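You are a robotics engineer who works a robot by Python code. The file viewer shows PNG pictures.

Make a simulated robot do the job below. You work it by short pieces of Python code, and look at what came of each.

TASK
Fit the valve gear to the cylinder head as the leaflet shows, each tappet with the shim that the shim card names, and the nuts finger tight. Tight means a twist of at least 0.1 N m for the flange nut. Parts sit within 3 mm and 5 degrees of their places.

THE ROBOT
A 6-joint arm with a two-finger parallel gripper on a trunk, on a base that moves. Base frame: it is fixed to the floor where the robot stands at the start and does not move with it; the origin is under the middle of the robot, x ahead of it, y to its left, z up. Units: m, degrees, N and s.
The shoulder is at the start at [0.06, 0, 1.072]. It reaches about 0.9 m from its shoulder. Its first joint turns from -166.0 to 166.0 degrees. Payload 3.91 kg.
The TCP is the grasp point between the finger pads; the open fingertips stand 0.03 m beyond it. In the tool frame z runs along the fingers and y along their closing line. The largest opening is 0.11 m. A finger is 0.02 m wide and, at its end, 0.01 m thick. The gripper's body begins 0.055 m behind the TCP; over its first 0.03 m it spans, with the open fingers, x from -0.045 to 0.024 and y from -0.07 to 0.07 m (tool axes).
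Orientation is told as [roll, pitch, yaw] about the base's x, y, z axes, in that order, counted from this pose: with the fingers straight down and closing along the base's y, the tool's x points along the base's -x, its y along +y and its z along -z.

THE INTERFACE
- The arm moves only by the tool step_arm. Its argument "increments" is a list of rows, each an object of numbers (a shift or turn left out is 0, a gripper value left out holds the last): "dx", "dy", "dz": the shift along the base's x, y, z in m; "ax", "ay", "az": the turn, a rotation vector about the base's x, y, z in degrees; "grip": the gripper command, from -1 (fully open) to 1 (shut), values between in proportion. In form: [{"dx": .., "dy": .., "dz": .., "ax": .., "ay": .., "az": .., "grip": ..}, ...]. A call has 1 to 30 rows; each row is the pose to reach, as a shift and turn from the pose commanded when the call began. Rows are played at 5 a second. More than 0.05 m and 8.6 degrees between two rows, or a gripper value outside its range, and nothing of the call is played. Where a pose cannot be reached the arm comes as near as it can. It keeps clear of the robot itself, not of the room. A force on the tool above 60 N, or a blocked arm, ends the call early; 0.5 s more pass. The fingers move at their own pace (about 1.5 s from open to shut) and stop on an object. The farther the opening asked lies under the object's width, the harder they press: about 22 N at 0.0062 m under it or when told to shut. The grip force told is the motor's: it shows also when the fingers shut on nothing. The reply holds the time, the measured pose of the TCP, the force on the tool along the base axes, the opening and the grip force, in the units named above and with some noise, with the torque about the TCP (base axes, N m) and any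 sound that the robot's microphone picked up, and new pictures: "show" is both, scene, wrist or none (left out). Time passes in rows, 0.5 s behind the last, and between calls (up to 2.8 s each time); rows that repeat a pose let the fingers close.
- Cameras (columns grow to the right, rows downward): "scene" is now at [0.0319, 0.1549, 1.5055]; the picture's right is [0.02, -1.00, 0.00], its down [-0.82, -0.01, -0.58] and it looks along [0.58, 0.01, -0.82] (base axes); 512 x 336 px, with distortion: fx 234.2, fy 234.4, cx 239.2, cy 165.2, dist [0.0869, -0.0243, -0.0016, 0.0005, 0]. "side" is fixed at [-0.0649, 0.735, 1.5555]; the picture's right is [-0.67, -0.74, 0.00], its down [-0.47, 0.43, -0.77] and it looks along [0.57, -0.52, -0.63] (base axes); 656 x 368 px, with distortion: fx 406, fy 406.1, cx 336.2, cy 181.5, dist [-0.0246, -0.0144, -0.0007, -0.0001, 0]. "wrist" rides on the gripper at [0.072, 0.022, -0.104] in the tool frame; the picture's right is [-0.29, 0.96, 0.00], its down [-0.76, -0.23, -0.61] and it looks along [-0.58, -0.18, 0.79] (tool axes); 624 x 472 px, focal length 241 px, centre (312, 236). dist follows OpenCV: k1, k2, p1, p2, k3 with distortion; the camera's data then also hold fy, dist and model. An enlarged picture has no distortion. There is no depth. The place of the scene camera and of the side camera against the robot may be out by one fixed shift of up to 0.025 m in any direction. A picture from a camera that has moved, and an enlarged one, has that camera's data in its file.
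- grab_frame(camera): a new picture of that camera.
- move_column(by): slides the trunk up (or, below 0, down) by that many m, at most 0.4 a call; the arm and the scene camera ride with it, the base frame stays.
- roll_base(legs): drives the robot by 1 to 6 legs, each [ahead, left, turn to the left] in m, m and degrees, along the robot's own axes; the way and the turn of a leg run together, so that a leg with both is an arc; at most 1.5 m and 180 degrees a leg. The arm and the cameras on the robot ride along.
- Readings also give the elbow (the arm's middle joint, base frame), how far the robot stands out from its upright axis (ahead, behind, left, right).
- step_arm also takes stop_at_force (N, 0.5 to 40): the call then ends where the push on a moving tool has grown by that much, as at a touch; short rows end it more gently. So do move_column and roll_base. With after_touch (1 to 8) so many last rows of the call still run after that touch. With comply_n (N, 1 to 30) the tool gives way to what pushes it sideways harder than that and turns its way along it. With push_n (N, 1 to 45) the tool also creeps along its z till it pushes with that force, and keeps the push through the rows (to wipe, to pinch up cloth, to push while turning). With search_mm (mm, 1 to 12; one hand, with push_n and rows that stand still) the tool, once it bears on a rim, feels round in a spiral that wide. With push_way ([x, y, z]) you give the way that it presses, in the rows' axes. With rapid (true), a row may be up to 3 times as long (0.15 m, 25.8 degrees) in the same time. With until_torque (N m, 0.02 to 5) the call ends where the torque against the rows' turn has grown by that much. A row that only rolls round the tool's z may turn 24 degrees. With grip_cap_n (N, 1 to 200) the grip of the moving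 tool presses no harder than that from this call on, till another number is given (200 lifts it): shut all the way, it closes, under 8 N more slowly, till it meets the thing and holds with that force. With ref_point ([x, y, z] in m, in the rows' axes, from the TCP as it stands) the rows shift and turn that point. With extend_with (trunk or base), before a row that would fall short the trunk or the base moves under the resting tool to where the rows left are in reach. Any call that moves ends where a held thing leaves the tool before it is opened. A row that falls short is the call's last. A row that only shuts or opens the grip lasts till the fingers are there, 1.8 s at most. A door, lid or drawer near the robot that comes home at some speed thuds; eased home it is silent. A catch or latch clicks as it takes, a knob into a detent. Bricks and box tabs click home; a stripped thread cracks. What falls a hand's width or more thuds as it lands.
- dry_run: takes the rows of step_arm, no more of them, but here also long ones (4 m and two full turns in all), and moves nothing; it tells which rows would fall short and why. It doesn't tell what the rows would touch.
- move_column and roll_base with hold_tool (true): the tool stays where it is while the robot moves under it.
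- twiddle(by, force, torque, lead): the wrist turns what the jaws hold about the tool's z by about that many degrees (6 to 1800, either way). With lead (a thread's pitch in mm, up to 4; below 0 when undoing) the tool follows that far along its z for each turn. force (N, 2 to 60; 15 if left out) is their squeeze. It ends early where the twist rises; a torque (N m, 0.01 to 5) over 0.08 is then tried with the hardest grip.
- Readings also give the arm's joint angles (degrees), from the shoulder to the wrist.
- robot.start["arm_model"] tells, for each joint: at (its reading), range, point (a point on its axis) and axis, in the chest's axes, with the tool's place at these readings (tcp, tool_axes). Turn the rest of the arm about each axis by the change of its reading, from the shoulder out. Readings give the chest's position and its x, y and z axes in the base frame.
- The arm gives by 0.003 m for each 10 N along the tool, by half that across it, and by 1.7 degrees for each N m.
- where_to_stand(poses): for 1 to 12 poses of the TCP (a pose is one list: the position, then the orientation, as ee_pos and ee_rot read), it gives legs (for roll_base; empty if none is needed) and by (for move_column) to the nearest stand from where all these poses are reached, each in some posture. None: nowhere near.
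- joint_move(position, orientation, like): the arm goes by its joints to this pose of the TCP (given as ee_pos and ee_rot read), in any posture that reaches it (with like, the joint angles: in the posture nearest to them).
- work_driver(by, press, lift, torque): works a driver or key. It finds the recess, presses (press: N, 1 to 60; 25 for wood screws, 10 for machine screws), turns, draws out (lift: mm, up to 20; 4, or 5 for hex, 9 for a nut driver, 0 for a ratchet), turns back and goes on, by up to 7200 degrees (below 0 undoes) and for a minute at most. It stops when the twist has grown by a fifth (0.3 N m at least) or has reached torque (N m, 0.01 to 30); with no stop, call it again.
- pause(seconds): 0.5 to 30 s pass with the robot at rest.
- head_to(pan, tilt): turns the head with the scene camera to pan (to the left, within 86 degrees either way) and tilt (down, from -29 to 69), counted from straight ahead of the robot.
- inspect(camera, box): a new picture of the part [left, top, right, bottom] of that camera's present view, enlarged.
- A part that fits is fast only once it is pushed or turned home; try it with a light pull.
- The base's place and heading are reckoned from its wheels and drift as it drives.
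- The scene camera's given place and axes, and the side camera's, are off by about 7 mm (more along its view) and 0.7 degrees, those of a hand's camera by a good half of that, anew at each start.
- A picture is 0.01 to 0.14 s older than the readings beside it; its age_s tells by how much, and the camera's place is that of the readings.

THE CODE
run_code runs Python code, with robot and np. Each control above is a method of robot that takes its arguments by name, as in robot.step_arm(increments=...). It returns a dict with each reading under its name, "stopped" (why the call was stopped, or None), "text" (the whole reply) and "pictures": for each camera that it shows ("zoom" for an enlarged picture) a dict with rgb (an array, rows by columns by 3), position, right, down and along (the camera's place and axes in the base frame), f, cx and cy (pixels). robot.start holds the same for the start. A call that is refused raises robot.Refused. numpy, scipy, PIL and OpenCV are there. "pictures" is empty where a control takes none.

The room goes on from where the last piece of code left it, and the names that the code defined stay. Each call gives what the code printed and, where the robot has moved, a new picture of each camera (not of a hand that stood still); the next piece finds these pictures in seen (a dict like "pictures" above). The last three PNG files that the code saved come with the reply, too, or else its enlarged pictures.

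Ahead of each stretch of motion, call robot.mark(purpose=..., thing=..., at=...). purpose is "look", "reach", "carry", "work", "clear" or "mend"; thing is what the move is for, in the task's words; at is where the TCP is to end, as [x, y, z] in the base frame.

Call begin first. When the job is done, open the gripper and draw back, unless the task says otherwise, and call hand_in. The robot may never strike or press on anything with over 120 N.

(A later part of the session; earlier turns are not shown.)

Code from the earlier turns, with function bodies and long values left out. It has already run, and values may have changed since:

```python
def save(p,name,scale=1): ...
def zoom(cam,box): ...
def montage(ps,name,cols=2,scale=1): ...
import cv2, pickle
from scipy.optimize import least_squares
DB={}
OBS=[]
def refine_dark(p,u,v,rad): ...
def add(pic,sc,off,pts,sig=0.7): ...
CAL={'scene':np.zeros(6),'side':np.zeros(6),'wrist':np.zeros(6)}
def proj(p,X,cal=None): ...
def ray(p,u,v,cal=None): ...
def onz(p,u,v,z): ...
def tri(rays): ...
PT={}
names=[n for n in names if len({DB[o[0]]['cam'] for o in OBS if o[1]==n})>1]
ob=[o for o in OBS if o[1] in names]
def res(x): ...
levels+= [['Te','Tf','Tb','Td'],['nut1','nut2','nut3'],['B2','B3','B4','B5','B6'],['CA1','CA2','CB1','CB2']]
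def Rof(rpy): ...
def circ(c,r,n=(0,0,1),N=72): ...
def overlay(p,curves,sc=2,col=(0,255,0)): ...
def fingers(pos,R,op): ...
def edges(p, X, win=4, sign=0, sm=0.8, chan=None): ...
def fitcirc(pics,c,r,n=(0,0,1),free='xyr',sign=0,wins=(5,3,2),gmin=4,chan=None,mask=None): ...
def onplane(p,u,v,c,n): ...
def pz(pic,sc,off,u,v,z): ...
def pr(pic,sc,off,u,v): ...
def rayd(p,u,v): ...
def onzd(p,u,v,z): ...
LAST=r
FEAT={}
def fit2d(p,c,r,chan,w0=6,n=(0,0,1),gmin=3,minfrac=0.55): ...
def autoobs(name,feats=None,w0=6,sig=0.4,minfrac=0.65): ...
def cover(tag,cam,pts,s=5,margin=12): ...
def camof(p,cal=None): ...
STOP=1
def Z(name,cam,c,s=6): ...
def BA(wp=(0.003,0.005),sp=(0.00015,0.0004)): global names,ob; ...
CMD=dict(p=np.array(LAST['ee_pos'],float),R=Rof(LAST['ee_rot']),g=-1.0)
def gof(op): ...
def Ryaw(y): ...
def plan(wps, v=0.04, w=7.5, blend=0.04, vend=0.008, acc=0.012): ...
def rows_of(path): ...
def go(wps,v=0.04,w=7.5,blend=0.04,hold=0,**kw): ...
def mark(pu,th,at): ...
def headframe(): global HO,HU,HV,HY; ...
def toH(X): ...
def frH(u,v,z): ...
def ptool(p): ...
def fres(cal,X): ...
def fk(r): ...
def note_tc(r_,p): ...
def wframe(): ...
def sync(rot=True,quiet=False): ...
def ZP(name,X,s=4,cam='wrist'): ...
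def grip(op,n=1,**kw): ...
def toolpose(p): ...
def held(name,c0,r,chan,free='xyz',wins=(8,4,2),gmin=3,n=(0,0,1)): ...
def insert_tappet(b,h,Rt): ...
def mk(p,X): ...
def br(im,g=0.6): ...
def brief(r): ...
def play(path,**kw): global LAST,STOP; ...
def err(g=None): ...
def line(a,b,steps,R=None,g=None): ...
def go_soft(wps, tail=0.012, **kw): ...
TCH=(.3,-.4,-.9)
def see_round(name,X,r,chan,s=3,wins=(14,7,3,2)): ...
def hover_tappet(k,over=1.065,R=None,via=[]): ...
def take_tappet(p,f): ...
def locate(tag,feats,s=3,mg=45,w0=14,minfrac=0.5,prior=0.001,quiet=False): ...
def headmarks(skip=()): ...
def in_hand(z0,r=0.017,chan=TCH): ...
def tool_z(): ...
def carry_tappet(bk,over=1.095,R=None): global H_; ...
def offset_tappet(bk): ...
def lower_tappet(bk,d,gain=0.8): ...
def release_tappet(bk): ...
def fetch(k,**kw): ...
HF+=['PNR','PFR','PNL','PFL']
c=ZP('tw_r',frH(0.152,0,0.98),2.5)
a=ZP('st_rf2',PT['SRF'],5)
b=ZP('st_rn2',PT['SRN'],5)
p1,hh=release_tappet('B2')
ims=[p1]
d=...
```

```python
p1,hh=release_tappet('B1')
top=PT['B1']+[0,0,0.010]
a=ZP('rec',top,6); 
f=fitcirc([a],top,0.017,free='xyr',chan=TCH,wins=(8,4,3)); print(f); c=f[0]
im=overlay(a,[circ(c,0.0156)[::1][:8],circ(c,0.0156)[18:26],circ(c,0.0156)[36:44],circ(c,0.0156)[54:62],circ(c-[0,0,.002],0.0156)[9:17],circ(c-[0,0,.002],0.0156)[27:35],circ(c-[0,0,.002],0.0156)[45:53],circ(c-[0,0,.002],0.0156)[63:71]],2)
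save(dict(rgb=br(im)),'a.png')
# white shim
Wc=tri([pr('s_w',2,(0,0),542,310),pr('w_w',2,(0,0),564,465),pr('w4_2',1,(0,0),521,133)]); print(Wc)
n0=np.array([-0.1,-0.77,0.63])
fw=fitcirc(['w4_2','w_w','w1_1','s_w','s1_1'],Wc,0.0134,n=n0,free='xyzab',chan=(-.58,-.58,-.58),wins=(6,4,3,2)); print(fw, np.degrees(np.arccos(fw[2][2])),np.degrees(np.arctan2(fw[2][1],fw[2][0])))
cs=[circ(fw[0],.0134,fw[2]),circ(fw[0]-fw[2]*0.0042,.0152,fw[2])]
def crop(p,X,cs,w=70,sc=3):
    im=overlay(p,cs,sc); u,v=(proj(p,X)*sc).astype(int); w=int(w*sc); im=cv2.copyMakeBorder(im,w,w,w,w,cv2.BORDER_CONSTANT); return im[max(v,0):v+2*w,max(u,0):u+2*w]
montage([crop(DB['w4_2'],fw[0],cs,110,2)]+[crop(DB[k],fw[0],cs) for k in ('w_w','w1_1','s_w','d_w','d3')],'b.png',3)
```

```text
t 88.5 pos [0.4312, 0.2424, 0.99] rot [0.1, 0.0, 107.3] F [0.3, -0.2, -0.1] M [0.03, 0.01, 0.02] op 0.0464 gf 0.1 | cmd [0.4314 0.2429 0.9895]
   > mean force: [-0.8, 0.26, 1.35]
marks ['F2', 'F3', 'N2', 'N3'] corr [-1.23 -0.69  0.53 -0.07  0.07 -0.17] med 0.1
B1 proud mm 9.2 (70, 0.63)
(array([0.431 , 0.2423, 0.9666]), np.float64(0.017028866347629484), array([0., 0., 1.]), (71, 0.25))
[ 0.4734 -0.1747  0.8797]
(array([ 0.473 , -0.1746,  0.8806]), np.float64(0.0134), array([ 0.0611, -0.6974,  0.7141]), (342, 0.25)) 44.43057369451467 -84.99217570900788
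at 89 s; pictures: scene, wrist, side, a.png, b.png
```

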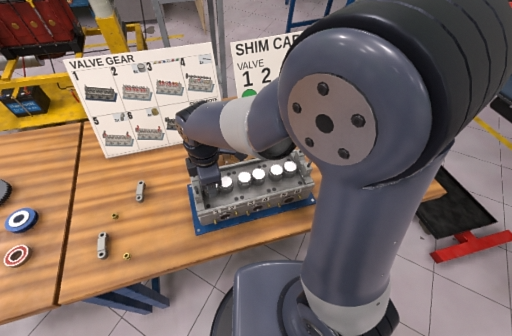

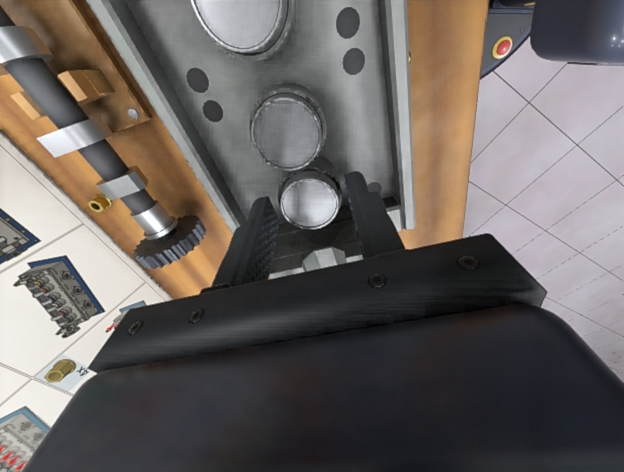

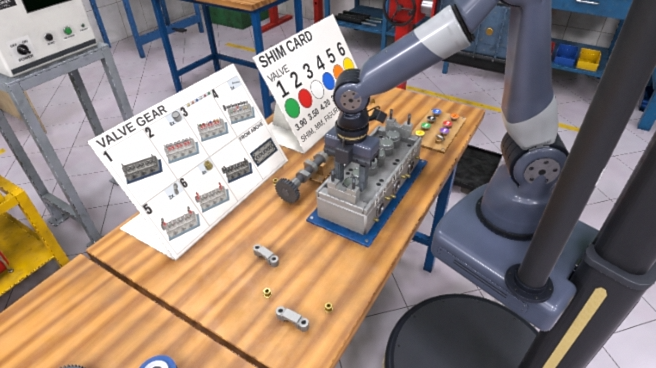

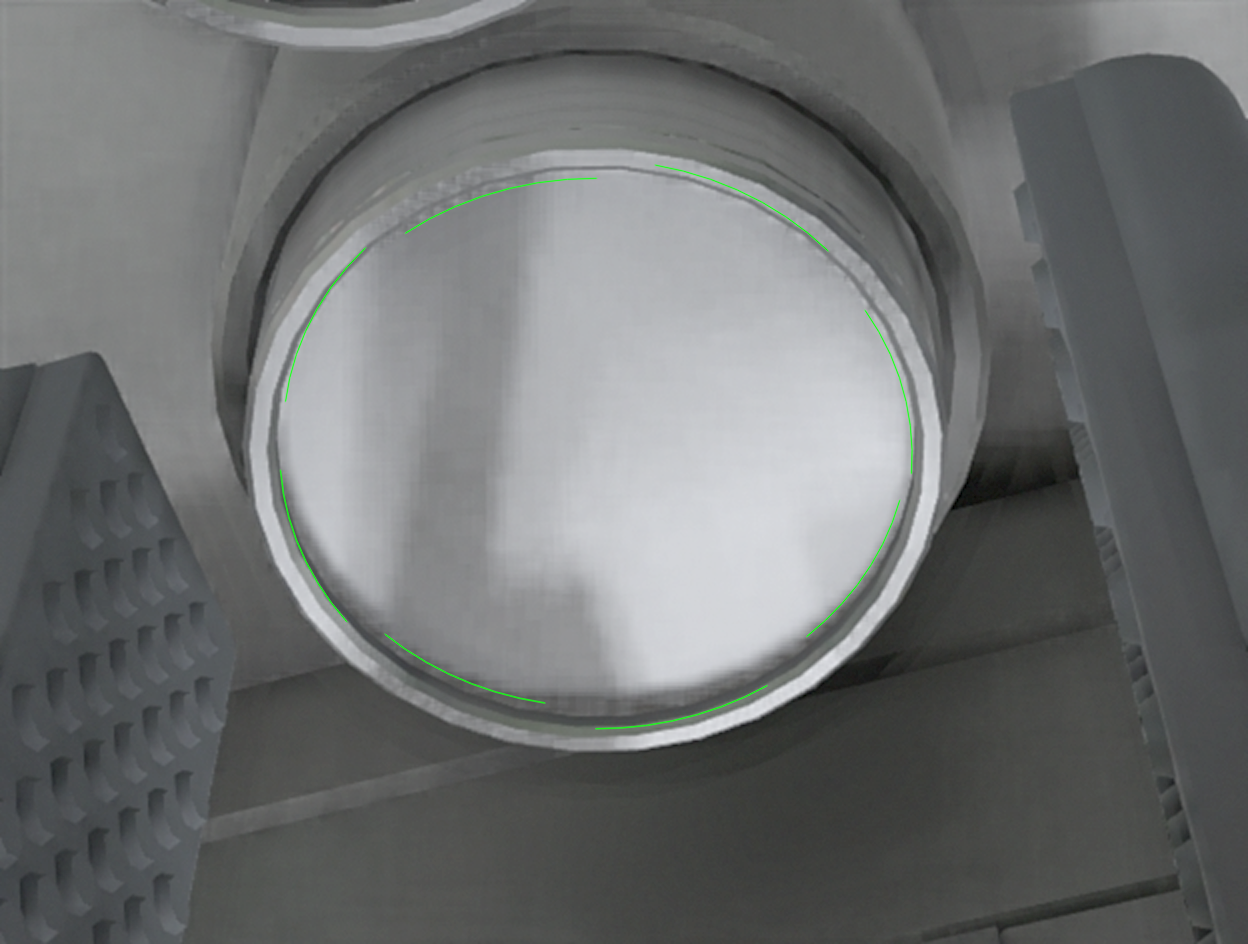

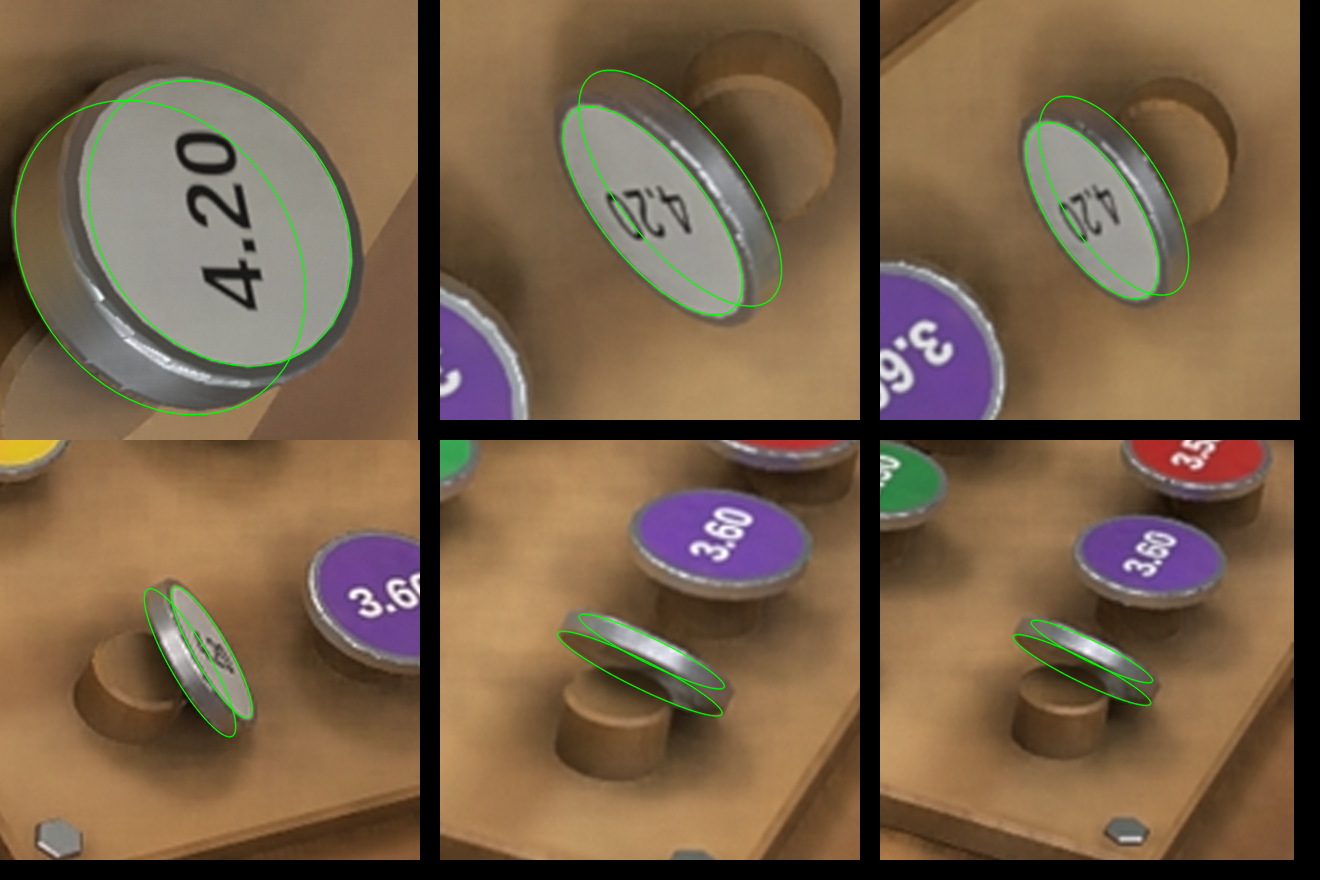

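```python
WHITE=fw
def cropuv(p,uv,w,sc):
    im=br(p['rgb'],0.55); u,v=int(uv[0]),int(uv[1]); im=cv2.copyMakeBorder(im,w,w,w,w,cv2.BORDER_CONSTANT)[v:v+2*w,u:u+2*w]
    return cv2.resize(im,None,fx=sc,fy=sc,interpolation=cv2.INTER_CUBIC),(u-w,v-w)
ZP('fl',CMD['p']+CMD['R']@[0.005,-0.025,0.03],6); ZP('fr',CMD['p']+CMD['R']@[0.005,0.025,0.03],6)
ims=[];CR=[]
for nm,q in (('w_f1',[.01,-.055,.03]),('fl',[.01,-.0232,.03]),('w6_h',[.01,-.0175,.03]),('w_f2',[.01,.055,.03]),('fr',[.01,.0232,.03]),('w6_h',[.01,.0175,.03])):
    im,o=cropuv(DB[nm],proj(ptool(DB[nm]),np.array(q)),30,8); ims.append(im); CR.append((nm,o,q))
montage(ims,'a.png',3); print(CR)
```

```text
[('w_f1', (411, 19), [0.01, -0.055, 0.03]), ('fl', (274, 158), [0.01, -0.0232, 0.03]), ('w6_h', (187, 186), [0.01, -0.0175, 0.03]), ('w_f2', (59, 61), [0.01, 0.055, 0.03]), ('fr', (241, 159), [0.01, 0.0232, 0.03]), ('w6_h', (355, 139), [0.01, 0.0175, 0.03])]
at 89 s; pictures: a.png
```

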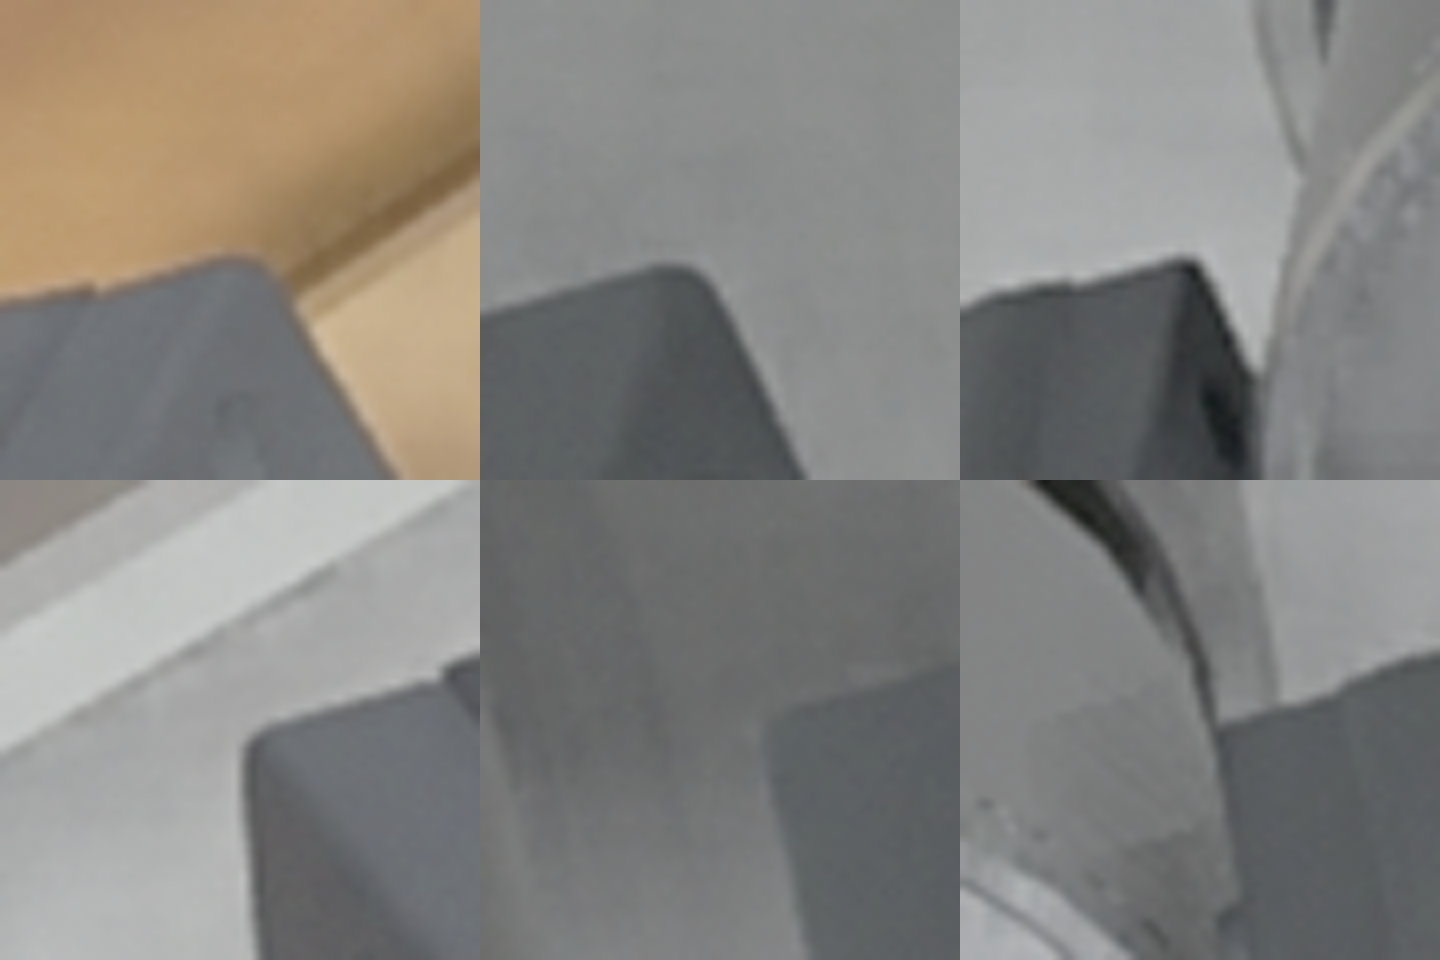

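```python
pk=[(260,246),(217,253),(233,255),(243,255),(278,236),(253,250)]; ops=[-.11,-.0462,-.0346,.11,.0462,.0346]
FC=[(nm,np.array(o)+(np.array(k)+.5)/8-.5,op) for (nm,o,q),k,op in zip(CR,pk,ops)]
def ff(x,cal=None): return np.concatenate([(proj(ptool(DB[nm]),np.array([x[0],op/2+np.sign(op)*x[1]+x[3],x[2]]),cal)-uv)*1000/DB[nm]['f'] for nm,uv,op in FC])
s_=least_squares(ff,[.01,0,.03,0],x_scale=.001); print(s_.x*1000,s_.fun)
```

```text
[ 8.9138  0.8387 32.3414 -0.4532] [-0.7322  0.4218  0.5869  0.0405  0.131  -0.2856 -0.4428 -0.0229 -0.8355  0.4983  1.2936 -0.6294]
at 89 s; pictures: none, as the robot has not moved
```

```python
from scipy.optimize._numdiff import approx_derivative, group_columns
import scipy.sparse as sps, time
def fres2(cal,X):
    r=[(proj(ptool(DB[nm]),np.array([0.01,op/2+np.sign(op)*0.0008,0.030]),cal)-uv)*1000/DB[nm]['f']/1.0 for nm,uv,op in FC]
    return np.concatenate(r)
def BA(wp=(0.003,0.005),sp=(0.0007,0.001)):
    global names,ob
    def key(o): p=DB[o[0]]; return (p['cam'],p.get('stop') if p['cam']=='wrist' else p.get('epoch',1) if p['cam']=='scene' else 0)
    names=sorted({o[1] for o in OBS}); names=[n for n in names if len({key(o) for o in OBS if o[1]==n})>1]
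    ob=[o for o in OBS if o[1] in names]
    X0=np.array([PT[n] if n in PT else tri([ray(DB[o[0]],o[2],o[3]) for o in OBS if o[1]==n]) for n in names])
    pics=sorted({o[0] for o in ob}); G=[]
    for pc in pics:
        oo=[o for o in ob if o[0]==pc]; G.append((pc,np.array([names.index(o[1]) for o in oo]),np.array([o[2:4] for o in oo]),np.array([o[4] for o in oo])))
    stops=sorted({DB[pc]['stop'] for pc in pics if DB[pc]['cam']=='wrist'}); n0=21+6*len(stops)
    LV=[[names.index(n) for n in L if n in names] for L in levels]
    def unpack(x): return {'scene':x[:6],'side':x[6:12],'wrist':x[12:18],'ep':x[18:21],'st':{s:x[21+6*i:27+6*i] for i,s in enumerate(stops)}}
    def res1(x):
        cal=unpack(x); X=x[n0:].reshape(-1,3); r=[]
        for pc,ix,uv,sg in G: r.append(((proj(DB[pc],X[ix],cal)-uv)/sg[:,None]).ravel())
        r.append(fres2(cal,None)); return np.concatenate(r)
    def res2(x):
        X=x[n0:].reshape(-1,3)
        r=[x[:3]/0.014,x[6:9]/0.014,x[12:15]/wp[0],x[3:6]/0.009,x[9:12]/0.009,x[15:18]/wp[1],x[18:21]/0.003,(x[21:n0].reshape(-1,6)/np.repeat(sp,3)).ravel()]
        for L in LV: z=X[L,2]; r.append((z-z.mean())/0.0002)
        return np.concatenate(r)
    x=np.r_[CAL['scene'],CAL['side'],CAL['wrist'],CAL['ep'],np.concatenate([CAL['st'].get(s,np.zeros(6)) for s in stops]),X0.ravel()]
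    m=len(res1(x)); S=np.zeros((m,len(x)),bool); k=0
    for pc,ix,uv,sg in G:
        p=DB[pc]; c={'scene':0,'side':6,'wrist':12}[p['cam']]
        for i in ix:
            S[k:k+2,c:c+6]=1; S[k:k+2,18:21]=1; S[k:k+2,n0+3*i:n0+3*i+3]=1
            if p['cam']=='wrist': j=21+6*stops.index(p['stop']); S[k:k+2,j:j+6]=1
            k+=2
    S[k:,12:18]=1; S=sps.csr_matrix(S); gr=group_columns(S); J2=approx_derivative(res2,x,abs_step=1e-6,method='2-point')
    for it in range(6):
        r1=res1(x); J1=approx_derivative(res1,x,method='2-point',abs_step=1e-7,sparsity=(S,gr),f0=r1).toarray(); w=1/np.sqrt(1+(r1/1.5)**2)
        J=np.vstack([J1*w[:,None],J2]); r=np.r_[r1*w,res2(x)]; dx=np.linalg.solve(J.T@J,-J.T@r); x=x+dx
        if np.abs(dx).max()<2e-5: break
    CAL.update(unpack(x))
    for n,X in zip(names,x[n0:].reshape(-1,3)): PT[n]=X
    cov=np.linalg.inv(J.T@J); r1=res1(x)
    print('wrist',CAL['wrist']*1000,'+-',np.sqrt(np.diag(cov))[12:18]*1000,'rms',np.sqrt(np.mean(np.minimum(r1,3)**2)),'outl',(np.abs(r1)>3).sum(),'fingers',np.round(r1[k:],1))
    E=np.array(list(CAL['st'].values()))*1000; print('stop corr mean',E.mean(0),'sd',E.std(0))
Pold={k:v.copy() for k,v in PT.items()}
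t0=time.time(); BA(); headframe(); print(time.time()-t0,HO,HY)
print([round(np.linalg.norm(PT['B%d'%i]-PT['B%d'%(i+1)]),4) for i in range(1,6)])
for k in ('Td','Ta','yellow','green','red','blue','orange','purple','black','A','SRF','SLF','nut1','CA1'): print(k,PT[k],(PT[k]-Pold[k])*1000)
print(err())
fw=fitcirc(['w4_2','w_w','w1_1','s_w','s1_1'],WHITE[0]+PT['purple']-Pold['purple'],0.0134,n=WHITE[2],free='xyzab',chan=(-.58,-.58,-.58),wins=(4,3,2)); print(fw); WHITE=fw
```

```text
wrist [ 1.4306  0.8254  0.7737 -4.1016 -0.9723 -1.1026] +- [0.1379 0.1261 0.2489 0.6378 0.8778 0.9057] rms 0.3569001216592997 outl 1 fingers [-1.2  1.   0.5  0.2  0.1 -0.2  0.3 -1.1 -0.8  0.   1.2 -1. ]
stop corr mean [ 0.002  -0.0022 -0.0006  0.0335 -0.0102 -0.0221] sd [0.5314 0.5916 0.612  0.3392 0.2554 0.5851]
2.4042954444885254 [0.4643 0.1329 0.9582] -73.21859465563819
[np.float64(0.041), np.float64(0.053), np.float64(0.041), np.float64(0.053), np.float64(0.041)]
Td [ 0.5981 -0.08    0.8842] [ 0.052  -0.9056  1.6068]
Ta [ 0.6385 -0.1012  0.8843] [ 0.0814 -1.0329  1.5973]
yellow [ 0.5277 -0.146   0.8839] [-0.2109 -0.9114  1.5593]
green [ 0.5423 -0.1939  0.8843] [-0.3162 -0.9851  1.5953]
red [ 0.5026 -0.253   0.8838] [-0.4677 -0.974   1.58  ]
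blue [ 0.5709 -0.2896  0.8844] [-0.4107 -1.1656  1.5602]
orange [ 0.5135 -0.3071  0.8845] [-0.5543 -1.0535  1.5905]
purple [ 0.4846 -0.2112  0.8843] [-0.4121 -0.8891  1.581 ]
black [ 0.5564 -0.2416  0.8843] [-0.3594 -1.0606  1.5799]
A [ 0.4393 -0.1444  0.8701] [-0.3726 -0.7507  1.5947]
SRF [ 0.5331 -0.0051  1.0161] [ 0.0167 -0.7245  1.7363]
SLF [0.4457 0.2857 1.0161] [ 0.4625 -0.1788  1.7247]
nut1 [0.384  0.523  0.8706] [0.7874 0.3314 1.4951]
CA1 [0.489  0.4739 0.8764] [0.8936 0.069  1.5091]
(array([ 0.    ,  0.0001, -0.0006]), array([-0.0335,  0.1899,  0.4199]))
(array([ 0.4726, -0.1755,  0.8822]), np.float64(0.0134), array([ 0.0613, -0.6971,  0.7143]), (338, 0.24))
at 89 s; pictures: none, as the robot has not moved
```

```python
print(fitcirc(['w2_0','w3_2','w4_1','w_w','s_w'],PT['yellow'],0.0135,free='xyzr',chan=(-.5,-.5,1)))
print(fitcirc(['rec'],PT['B1']+[0,0,.0098],0.017,free='xyr',chan=TCH,wins=(8,4,3))[0:2],PT['B1'])
TH=dict(green=.0039,red=.0035,white=.0042,blue=.0037,orange=.00405,yellow=.00335)
PEG=0.8804; TTOP=HO[2]+0.0098
for k in ('yellow','green','purple','red','blue','orange'): FEAT[k]['r']=0.0135
BOARD=['yellow','green','purple','red','blue','orange','A','B','D']
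RS=Ryaw(HY)
def hover_shim(k,over=1.065,turn=False):
    X=PT[k].copy(); X[2]=PEG+TH[k]; c=CMD['p']
    mark('clear','tappet' if turn else 'shim',[c[0],c[1],over]); mark('reach',k+' shim',X+[0,0,0.028])
    w=[([c[0],c[1],over],)]
    if turn: w.append(([(c[0]+X[0])/2,(c[1]+X[1])/2,over],Ryaw(HY+90),0.044))
    go_soft(w+[([X[0],X[1],over],RS,0.042),(X+[0,0,0.040],)],blend=0.07)
    return look_shim(k)
def look_shim(k):
    X=PT[k].copy(); X[2]=PEG+TH[k]
    locate('L%d'%STOP,[b for b in BOARD if b!=k],mg=55)
    p,f=see_round('h%d'%STOP,X,0.0135,FEAT[k]['chan']); print('seen-known mm',np.round((f[0]-X)*1000,1),f[3],'err',[np.round(a,4) for a in err()])
    return p,f
p,f=hover_shim('green',turn=True)
pp,RR=toolpose(p); save(dict(rgb=overlay(p,[circ(f[0],.0135),circ(f[0]-[0,0,.0004],.0152)]+fingers(pp,RR,LAST['opening']),2)),'a.png')
```

```text
(array([ 0.5277, -0.146 ,  0.8839]), np.float64(0.013669580098133545), array([0., 0., 1.]), (365, 0.25))
(array([0.4314, 0.2422, 0.968 ]), np.float64(0.01710329956427974)) [0.4312 0.2425 0.9582]
t 93.1 pos [0.4962, -0.0186, 1.0645] rot [0.0, 0.1, -0.5] F [-0.2, 0.5, -0.3] M [0.07, 0.0, 0.02] op 0.0443 gf 0.0 | cmd [ 0.4977 -0.0181  1.065 ]
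t 97.0 pos [0.5417, -0.1935, 0.9234] rot [0.1, -0.1, -73.1] F [-0.4, 0.4, -0.5] M [-0.02, -0.02, -0.02] op 0.0422 gf 0.0 | cmd [ 0.5423 -0.1939  0.9243]
marks ['A', 'B', 'purple', 'yellow'] corr [ 0.56 -1.31 -0.4  -0.17 -0.19  0.15] med 0.28
seen-known mm [-0.2  0.1  0. ] (72, 0.7) err [array([-0.0007, -0.0003, -0.0013]), array([ 0.039 , -0.1474,  0.2465])]
at 97 s; pictures: scene, wrist, side, a.png
```

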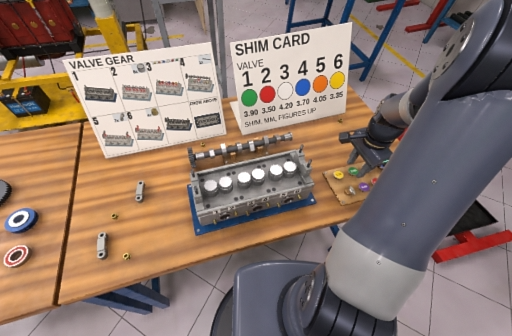

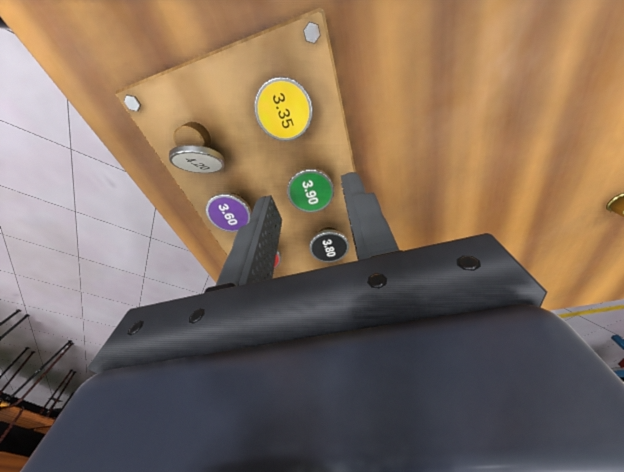

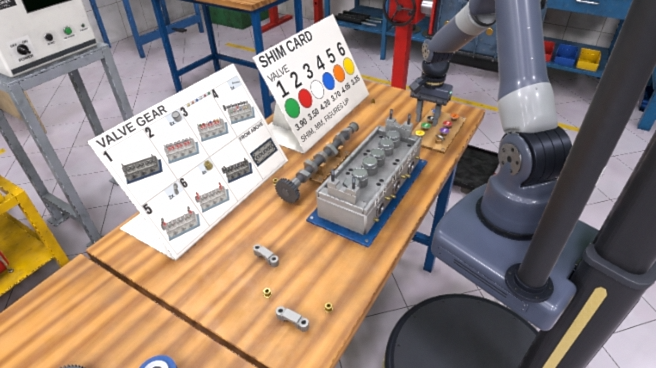

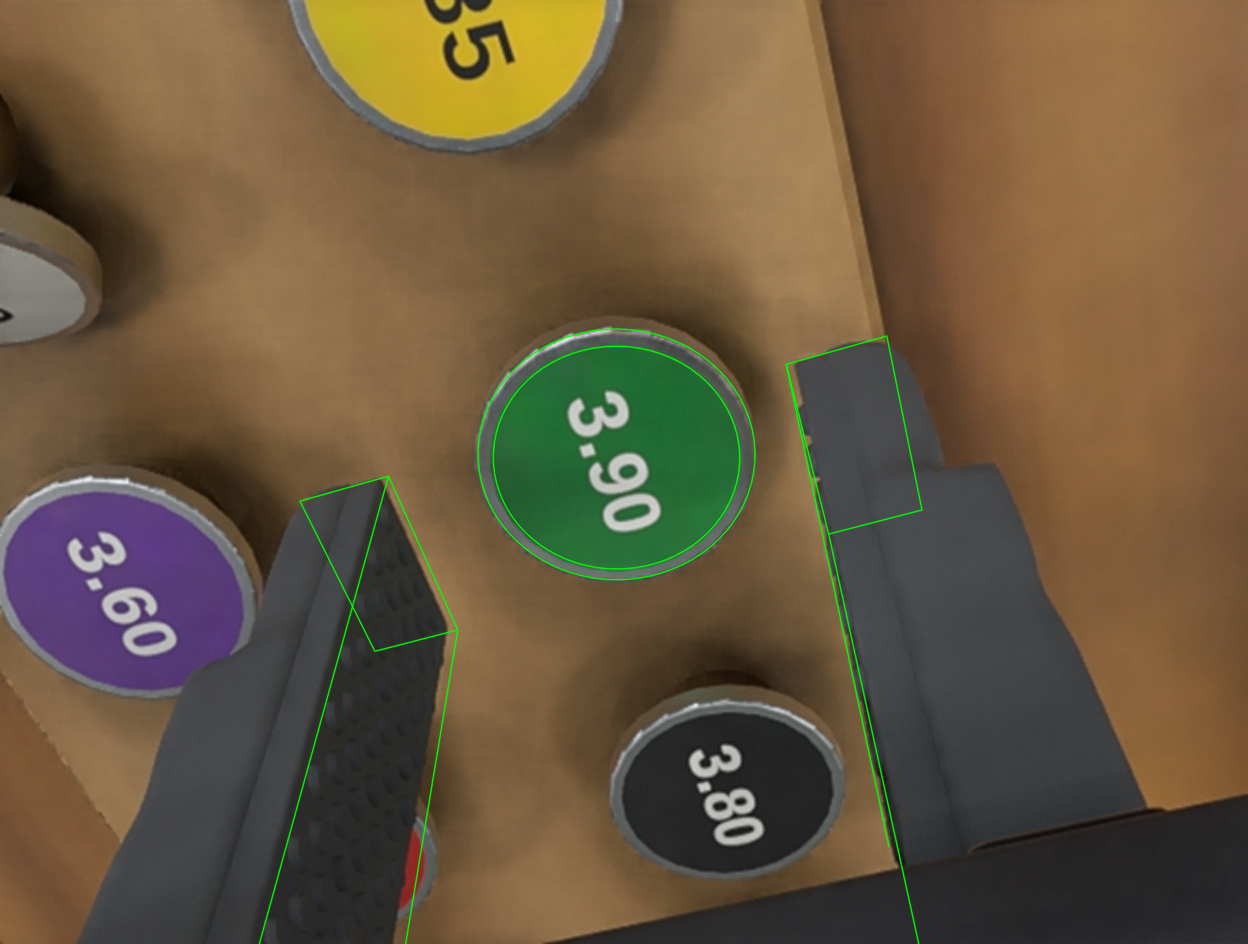

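```python
for k in ('yellow','green','purple','red','blue','orange'): FEAT[k]['r']=0.01365
print(fitcirc([ZP('ww',WHITE[0],4)],WHITE[0],0.01365,n=WHITE[2],free='xyab',chan=(-.58,-.58,-.58),wins=(6,3,2)))
def take_shim(k,f):
    e=err()[0]; t=f[0]-e*[0.7,0.7,1]; t[2]=PEG+0.0011+0.030-e[2]-0.0006
    mark('reach',k+' shim',t)
    r=play(line(CMD['p'],t+[0,0,0.006],[1])+line(t+[0,0,0.006],t,[0.6,1]),stop_at_force=5)
    if r['stopped']: return None
    locate('L%d'%STOP,[b for b in BOARD if b!=k],mg=55); tip=toolpose(wframe())[0][2]-0.03-PEG; print('tips over underside mm',round(tip*1000,2))
    return tip
tip=take_shim('green',f)
def close_shim(k,tip):
    global H_
    r=grip(0.0,1); BOARD.remove(k)
    z0=0.030+tip-TH[k]
    H_=in_hand(z0,0.01365,FEAT[k]['chan']); print('in hand',H_[0],H_[3], 'free',held('hh%d'%STOP,H_[0],0.01365,FEAT[k]['chan'],free='xyzab',wins=(3,2)))
    return r
if tip is not None and 0<tip<0.0019:
    close_shim('green',tip)
    q=ZP('dd',PT['green'],6,'side'); montage([DB['hh%d'%STOP],q],'a.png',2,1.5)
```

```text
(array([ 0.4728, -0.1754,  0.8822]), np.float64(0.01365), array([ 0.0685, -0.704 ,  0.7069]), (73, 0.25))
t 98.0 pos [0.542, -0.1945, 0.9102] rot [0.1, -0.1, -73.1] F [-0.7, 0.1, 0.8] M [0.03, -0.03, 0.01] op 0.0422 gf 0.1 | cmd [ 0.5427 -0.1936  0.9122]
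marks ['A', 'B', 'purple', 'yellow'] corr [-0.46 -1.82 -0.85 -0.01 -0.23 -0.2 ] med 0.49
tips over underside mm 0.18
t 98.5 pos [0.5423, -0.1946, 0.9107] rot [0.1, -0.1, -73.1] F [1.2, -0.7, 0.9] M [0.01, -0.05, -0.01] op 0.0299 gf 22.1 | cmd [ 0.5427 -0.1936  0.9122]
   > mean force: [0.32, 0.34, 0.78]
in hand [ 0.0012 -0.      0.0263] (73, 0.22) free (array([ 0.0011, -0.    ,  0.0264]), np.float64(0.01365), array([0.001 , 0.0016, 1.    ]), (73, 0.21))
at 99 s; pictures: scene, wrist, side, a.png
```

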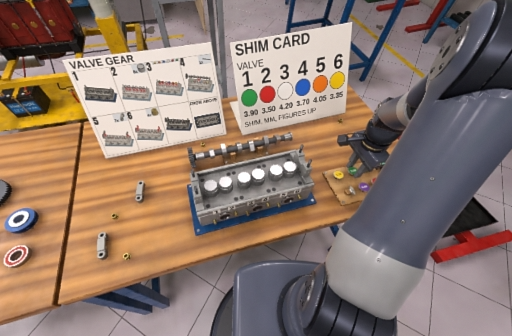

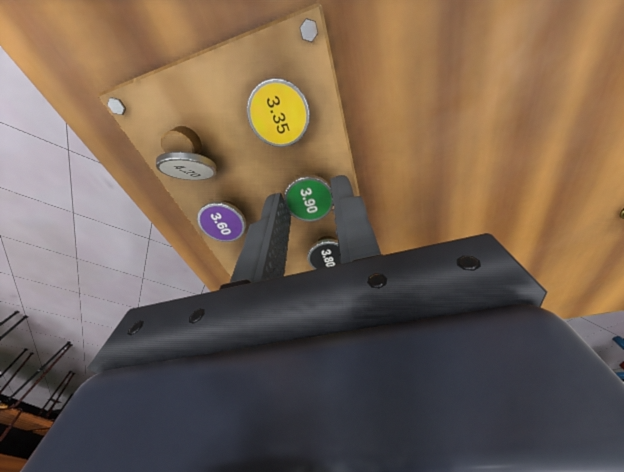

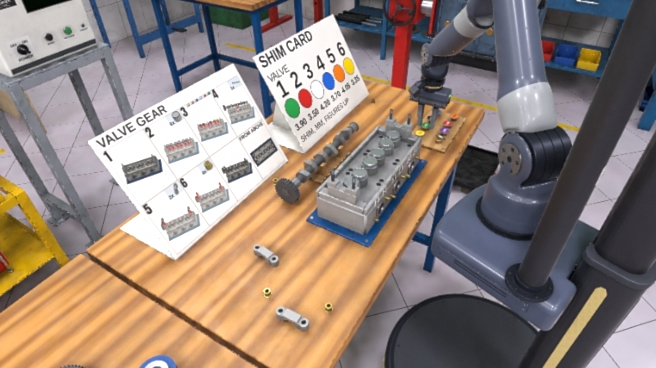

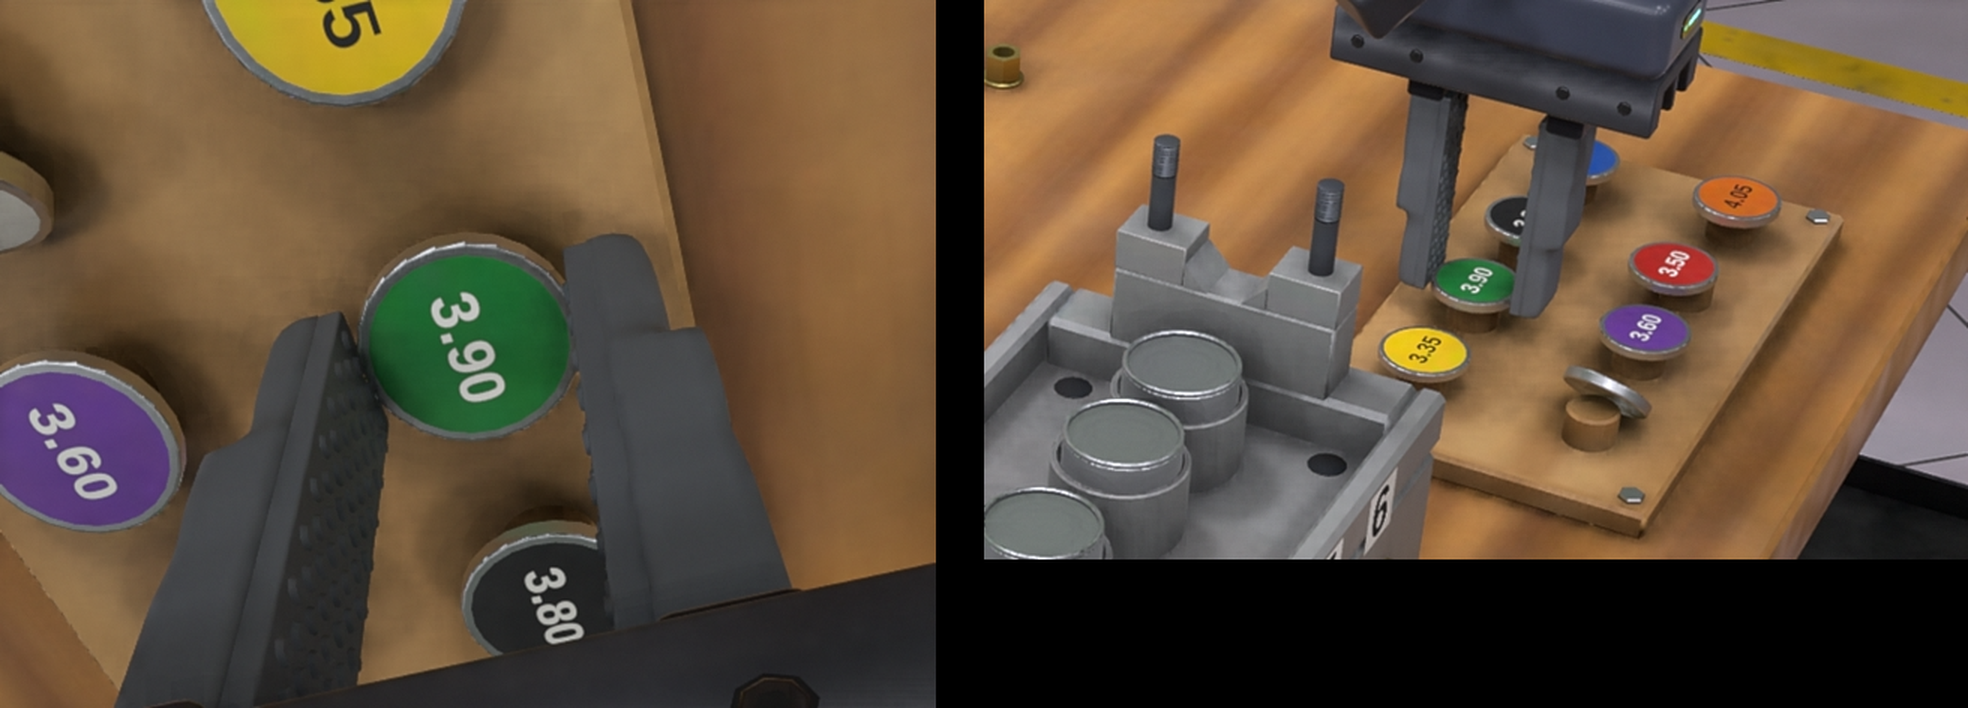

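```python
TT={}
ps=[ZP('tt_s%d'%i,frH(u,0,TTOP),6,'scene') for i,u in enumerate((-.07,.07))]+[ZP('tt_d',frH(0,0,TTOP),6,'side')]
for i in range(1,7):
    b=PT['B%d'%i]; f=fitcirc(ps,np.r_[b[:2],TTOP],0.0173,free='xyz',chan=(-.58,-.58,-.58),wins=(3,2)); TT[i]=f[0]; print(i,np.round((f[0]-b)*1000,2),f[3])
def carry_shim(k,i,over=1.07,first=None):
    h=H_[0]; b=PT['B%d'%i]; t=b-RS@np.array([h[0],h[1],0])+[0.0007,0.0002,0]; t[2]=TTOP+h[2]+TH[k]+0.0045; c=CMD['p']
    mark('carry',k+' shim',t-[0,0,0.005])
    go_soft((first or [([c[0],c[1],over],)])+[([t[0],t[1],over],RS),(t,)],v=0.046,blend=0.07)
    return offset_shim(k,i)
def offset_shim(k,i,show=True):
    global H_,TOPSEEN
    locate('L%d'%STOP,headmarks()); in_hand(H_[0][2],0.01365,FEAT[k]['chan'])
    H_=held('hh%d'%STOP,H_[0],0.01365,FEAT[k]['chan'],free='xyzab',wins=(6,3,2)); p=DB['hh%d'%STOP]
    pp,RR=toolpose(p); n=RR@H_[2]; c=pp+RR@H_[0]; bt=c+n*TH[k]; b=np.r_[PT['B%d'%i][:2],TTOP]
    def vis(p,X):
        C,_=camof(p); d=X-C; ok=np.ones(len(X),bool)
        for cc in (c,bt): Y=C+d*((cc[2]-C[2])/d[:,2])[:,None]; ok&=np.linalg.norm(Y-cc,axis=1)>0.0160
        L=(X-pp)@RR; return ok&(L[:,0]>0.008)
    f=fitcirc([p],b,0.0171,free='xy',chan=TCH,wins=(4,3,2),gmin=1.5,mask=vis); TOPSEEN=f[0]
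    d=bt-b; print('in hand',np.round(H_[0]*1000,2),'tilt',np.round(np.degrees(n[:2]),1),'| shim-bore mm',np.round(d*1000,2),'tappet-bore',np.round((f[0]-b)[:2]*1000,2),f[3],'err',np.round(err()[0]*1000,1))
    global IM
    IM=overlay(p,[circ(f[0],.0171)[j:j+4] for j in range(0,72,8)],1.5)
    return d
d=carry_shim('green',1)
montage([br(IM,.8),overlay(ZP('dd',PT['B1'],6,'side'),[],1.5)],'a.png',2)
```

```text
1 [ 0.29 -0.45  9.55] (124, 0.27)
2 [ 0.06 -0.31  9.78] (142, 0.25)
3 [ 0.72 -0.3   9.01] (204, 0.24)
4 [ 0.44 -0.26  9.56] (208, 0.23)
5 [-0.05 -0.25  9.08] (134, 0.26)
6 [ 0.18 -0.17  9.84] (146, 0.25)
t 103.2 pos [0.4317, 0.2415, 1.0015] rot [0.1, -0.1, -73.1] F [-1.2, 0.5, 0.3] M [-0.04, -0.03, 0.01] op 0.0299 gf 21.7 | cmd [0.4323 0.2416 1.0027]
marks ['F2', 'F3', 'N3', 'PFL', 'PNL'] corr [-0.02  0.62  0.49  0.    0.05  0.14] med 0.16
in hand [ 1.17  0.01 26.22] tilt [-0.1  0.3] | shim-bore mm [1.14 0.41 3.08] tappet-bore [ 0.2  -0.03] (23, 0.37) err [ 0.4  0.2 -1.5]
at 103 s; pictures: scene, wrist, side, a.png
```

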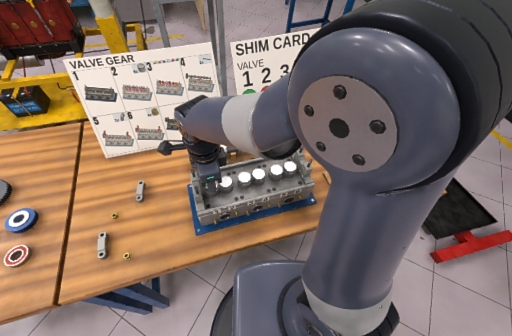

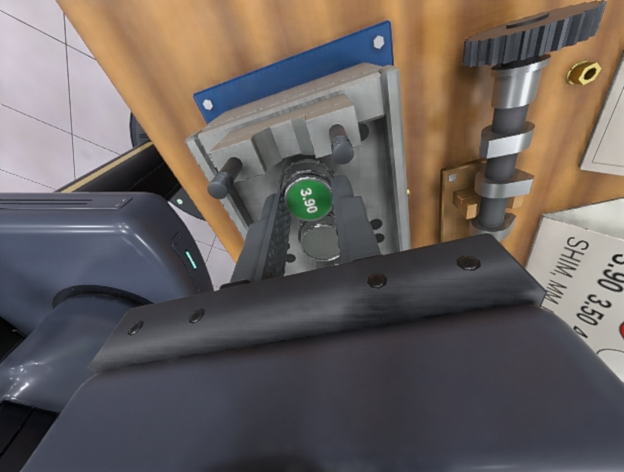

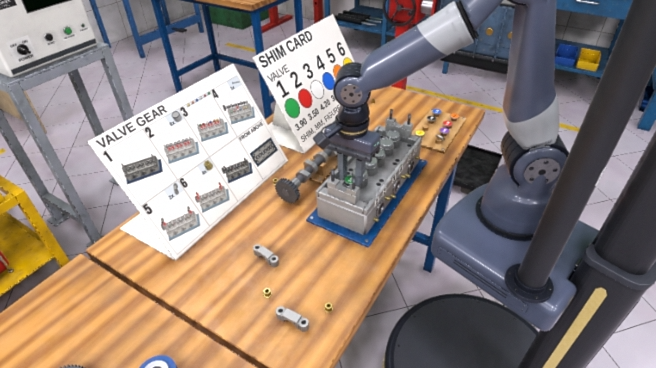

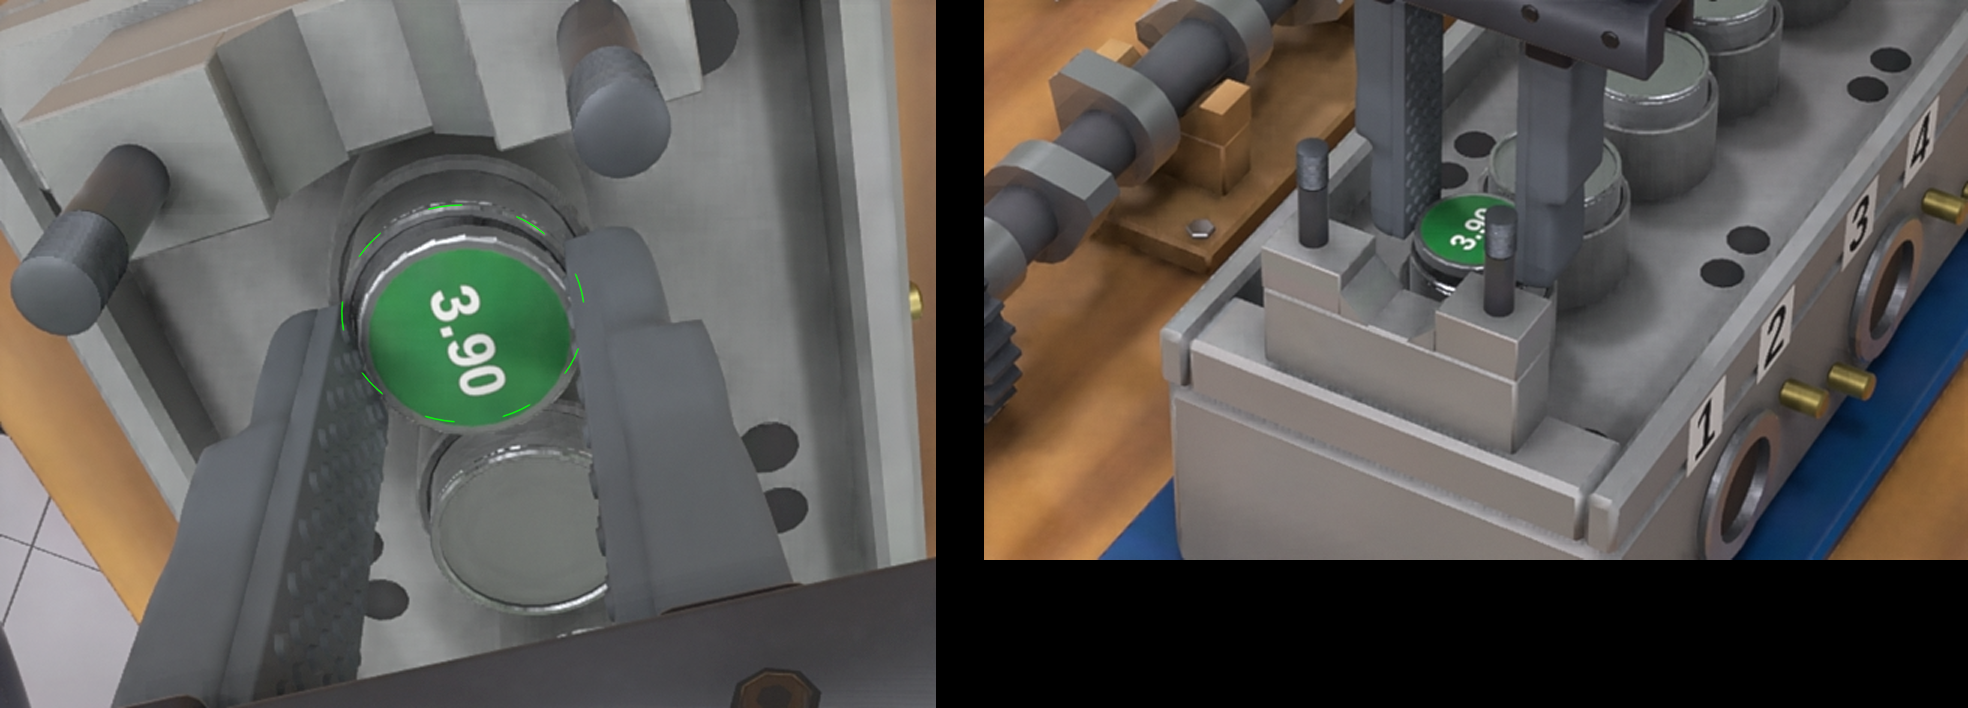

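```python
ZP('st_lf',PT['SLF'],5); ZP('st_ln',PT['SLN'],5); ZP('tw_l',frH(-0.152,0,0.98),2.5)
Z('cam_g','wrist',(530,70),3); Z('cam_m','wrist',(505,170),3); Z('nut3_w','wrist',(585,72),6)
def lower_shim(k,i,d,gain=0.9):
    b=PT['B%d'%i]; tp=(TOPSEEN-b)[:2]; tp=tp*min(1,0.0003/max(np.linalg.norm(tp),1e-9))*0.7; dd=np.r_[d[:2]-tp,0]
    t=CMD['p']-dd*gain; prot=max(H_[0][2]+TH[k]-0.030,0); drop=d[2]+min(prot,0.0015)+0.0004
    return play(line(t,t-[0,0,drop],[0.25,0.55,0.8,1]),stop_at_force=3)
r=lower_shim('green',1,d); d=offset_shim('green',1)
montage([br(IM,.8),overlay(ZP('dd',PT['B1'],6,'side'),[],1.5)],'a.png',2)
```

```text
t 104.7 pos [0.4314, 0.2403, 0.999] rot [0.1, -0.1, -73.1] F [-0.8, 0.3, 0.3] M [0.04, 0.0, 0.01] op 0.0299 gf 21.8 | cmd [0.4314 0.2412 0.9991]
   > stopped in row 4: the force on the tool changed by as much as was asked; the commanded pose now lies on the row's line, as far along as the tool got
marks ['F2', 'F3', 'N3', 'PFL', 'PNL'] corr [ 0.4   0.12 -0.24 -0.03 -0.29 -0.63] med 0.31
in hand [ 1.08 -0.02 26.39] tilt [-0.  0.] | shim-bore mm [-0.2  -0.    0.74] tappet-bore [0.13 0.03] (24, 0.42) err [-0.1  0.3 -0.1]
at 105 s; pictures: scene, wrist, side, a.png
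```

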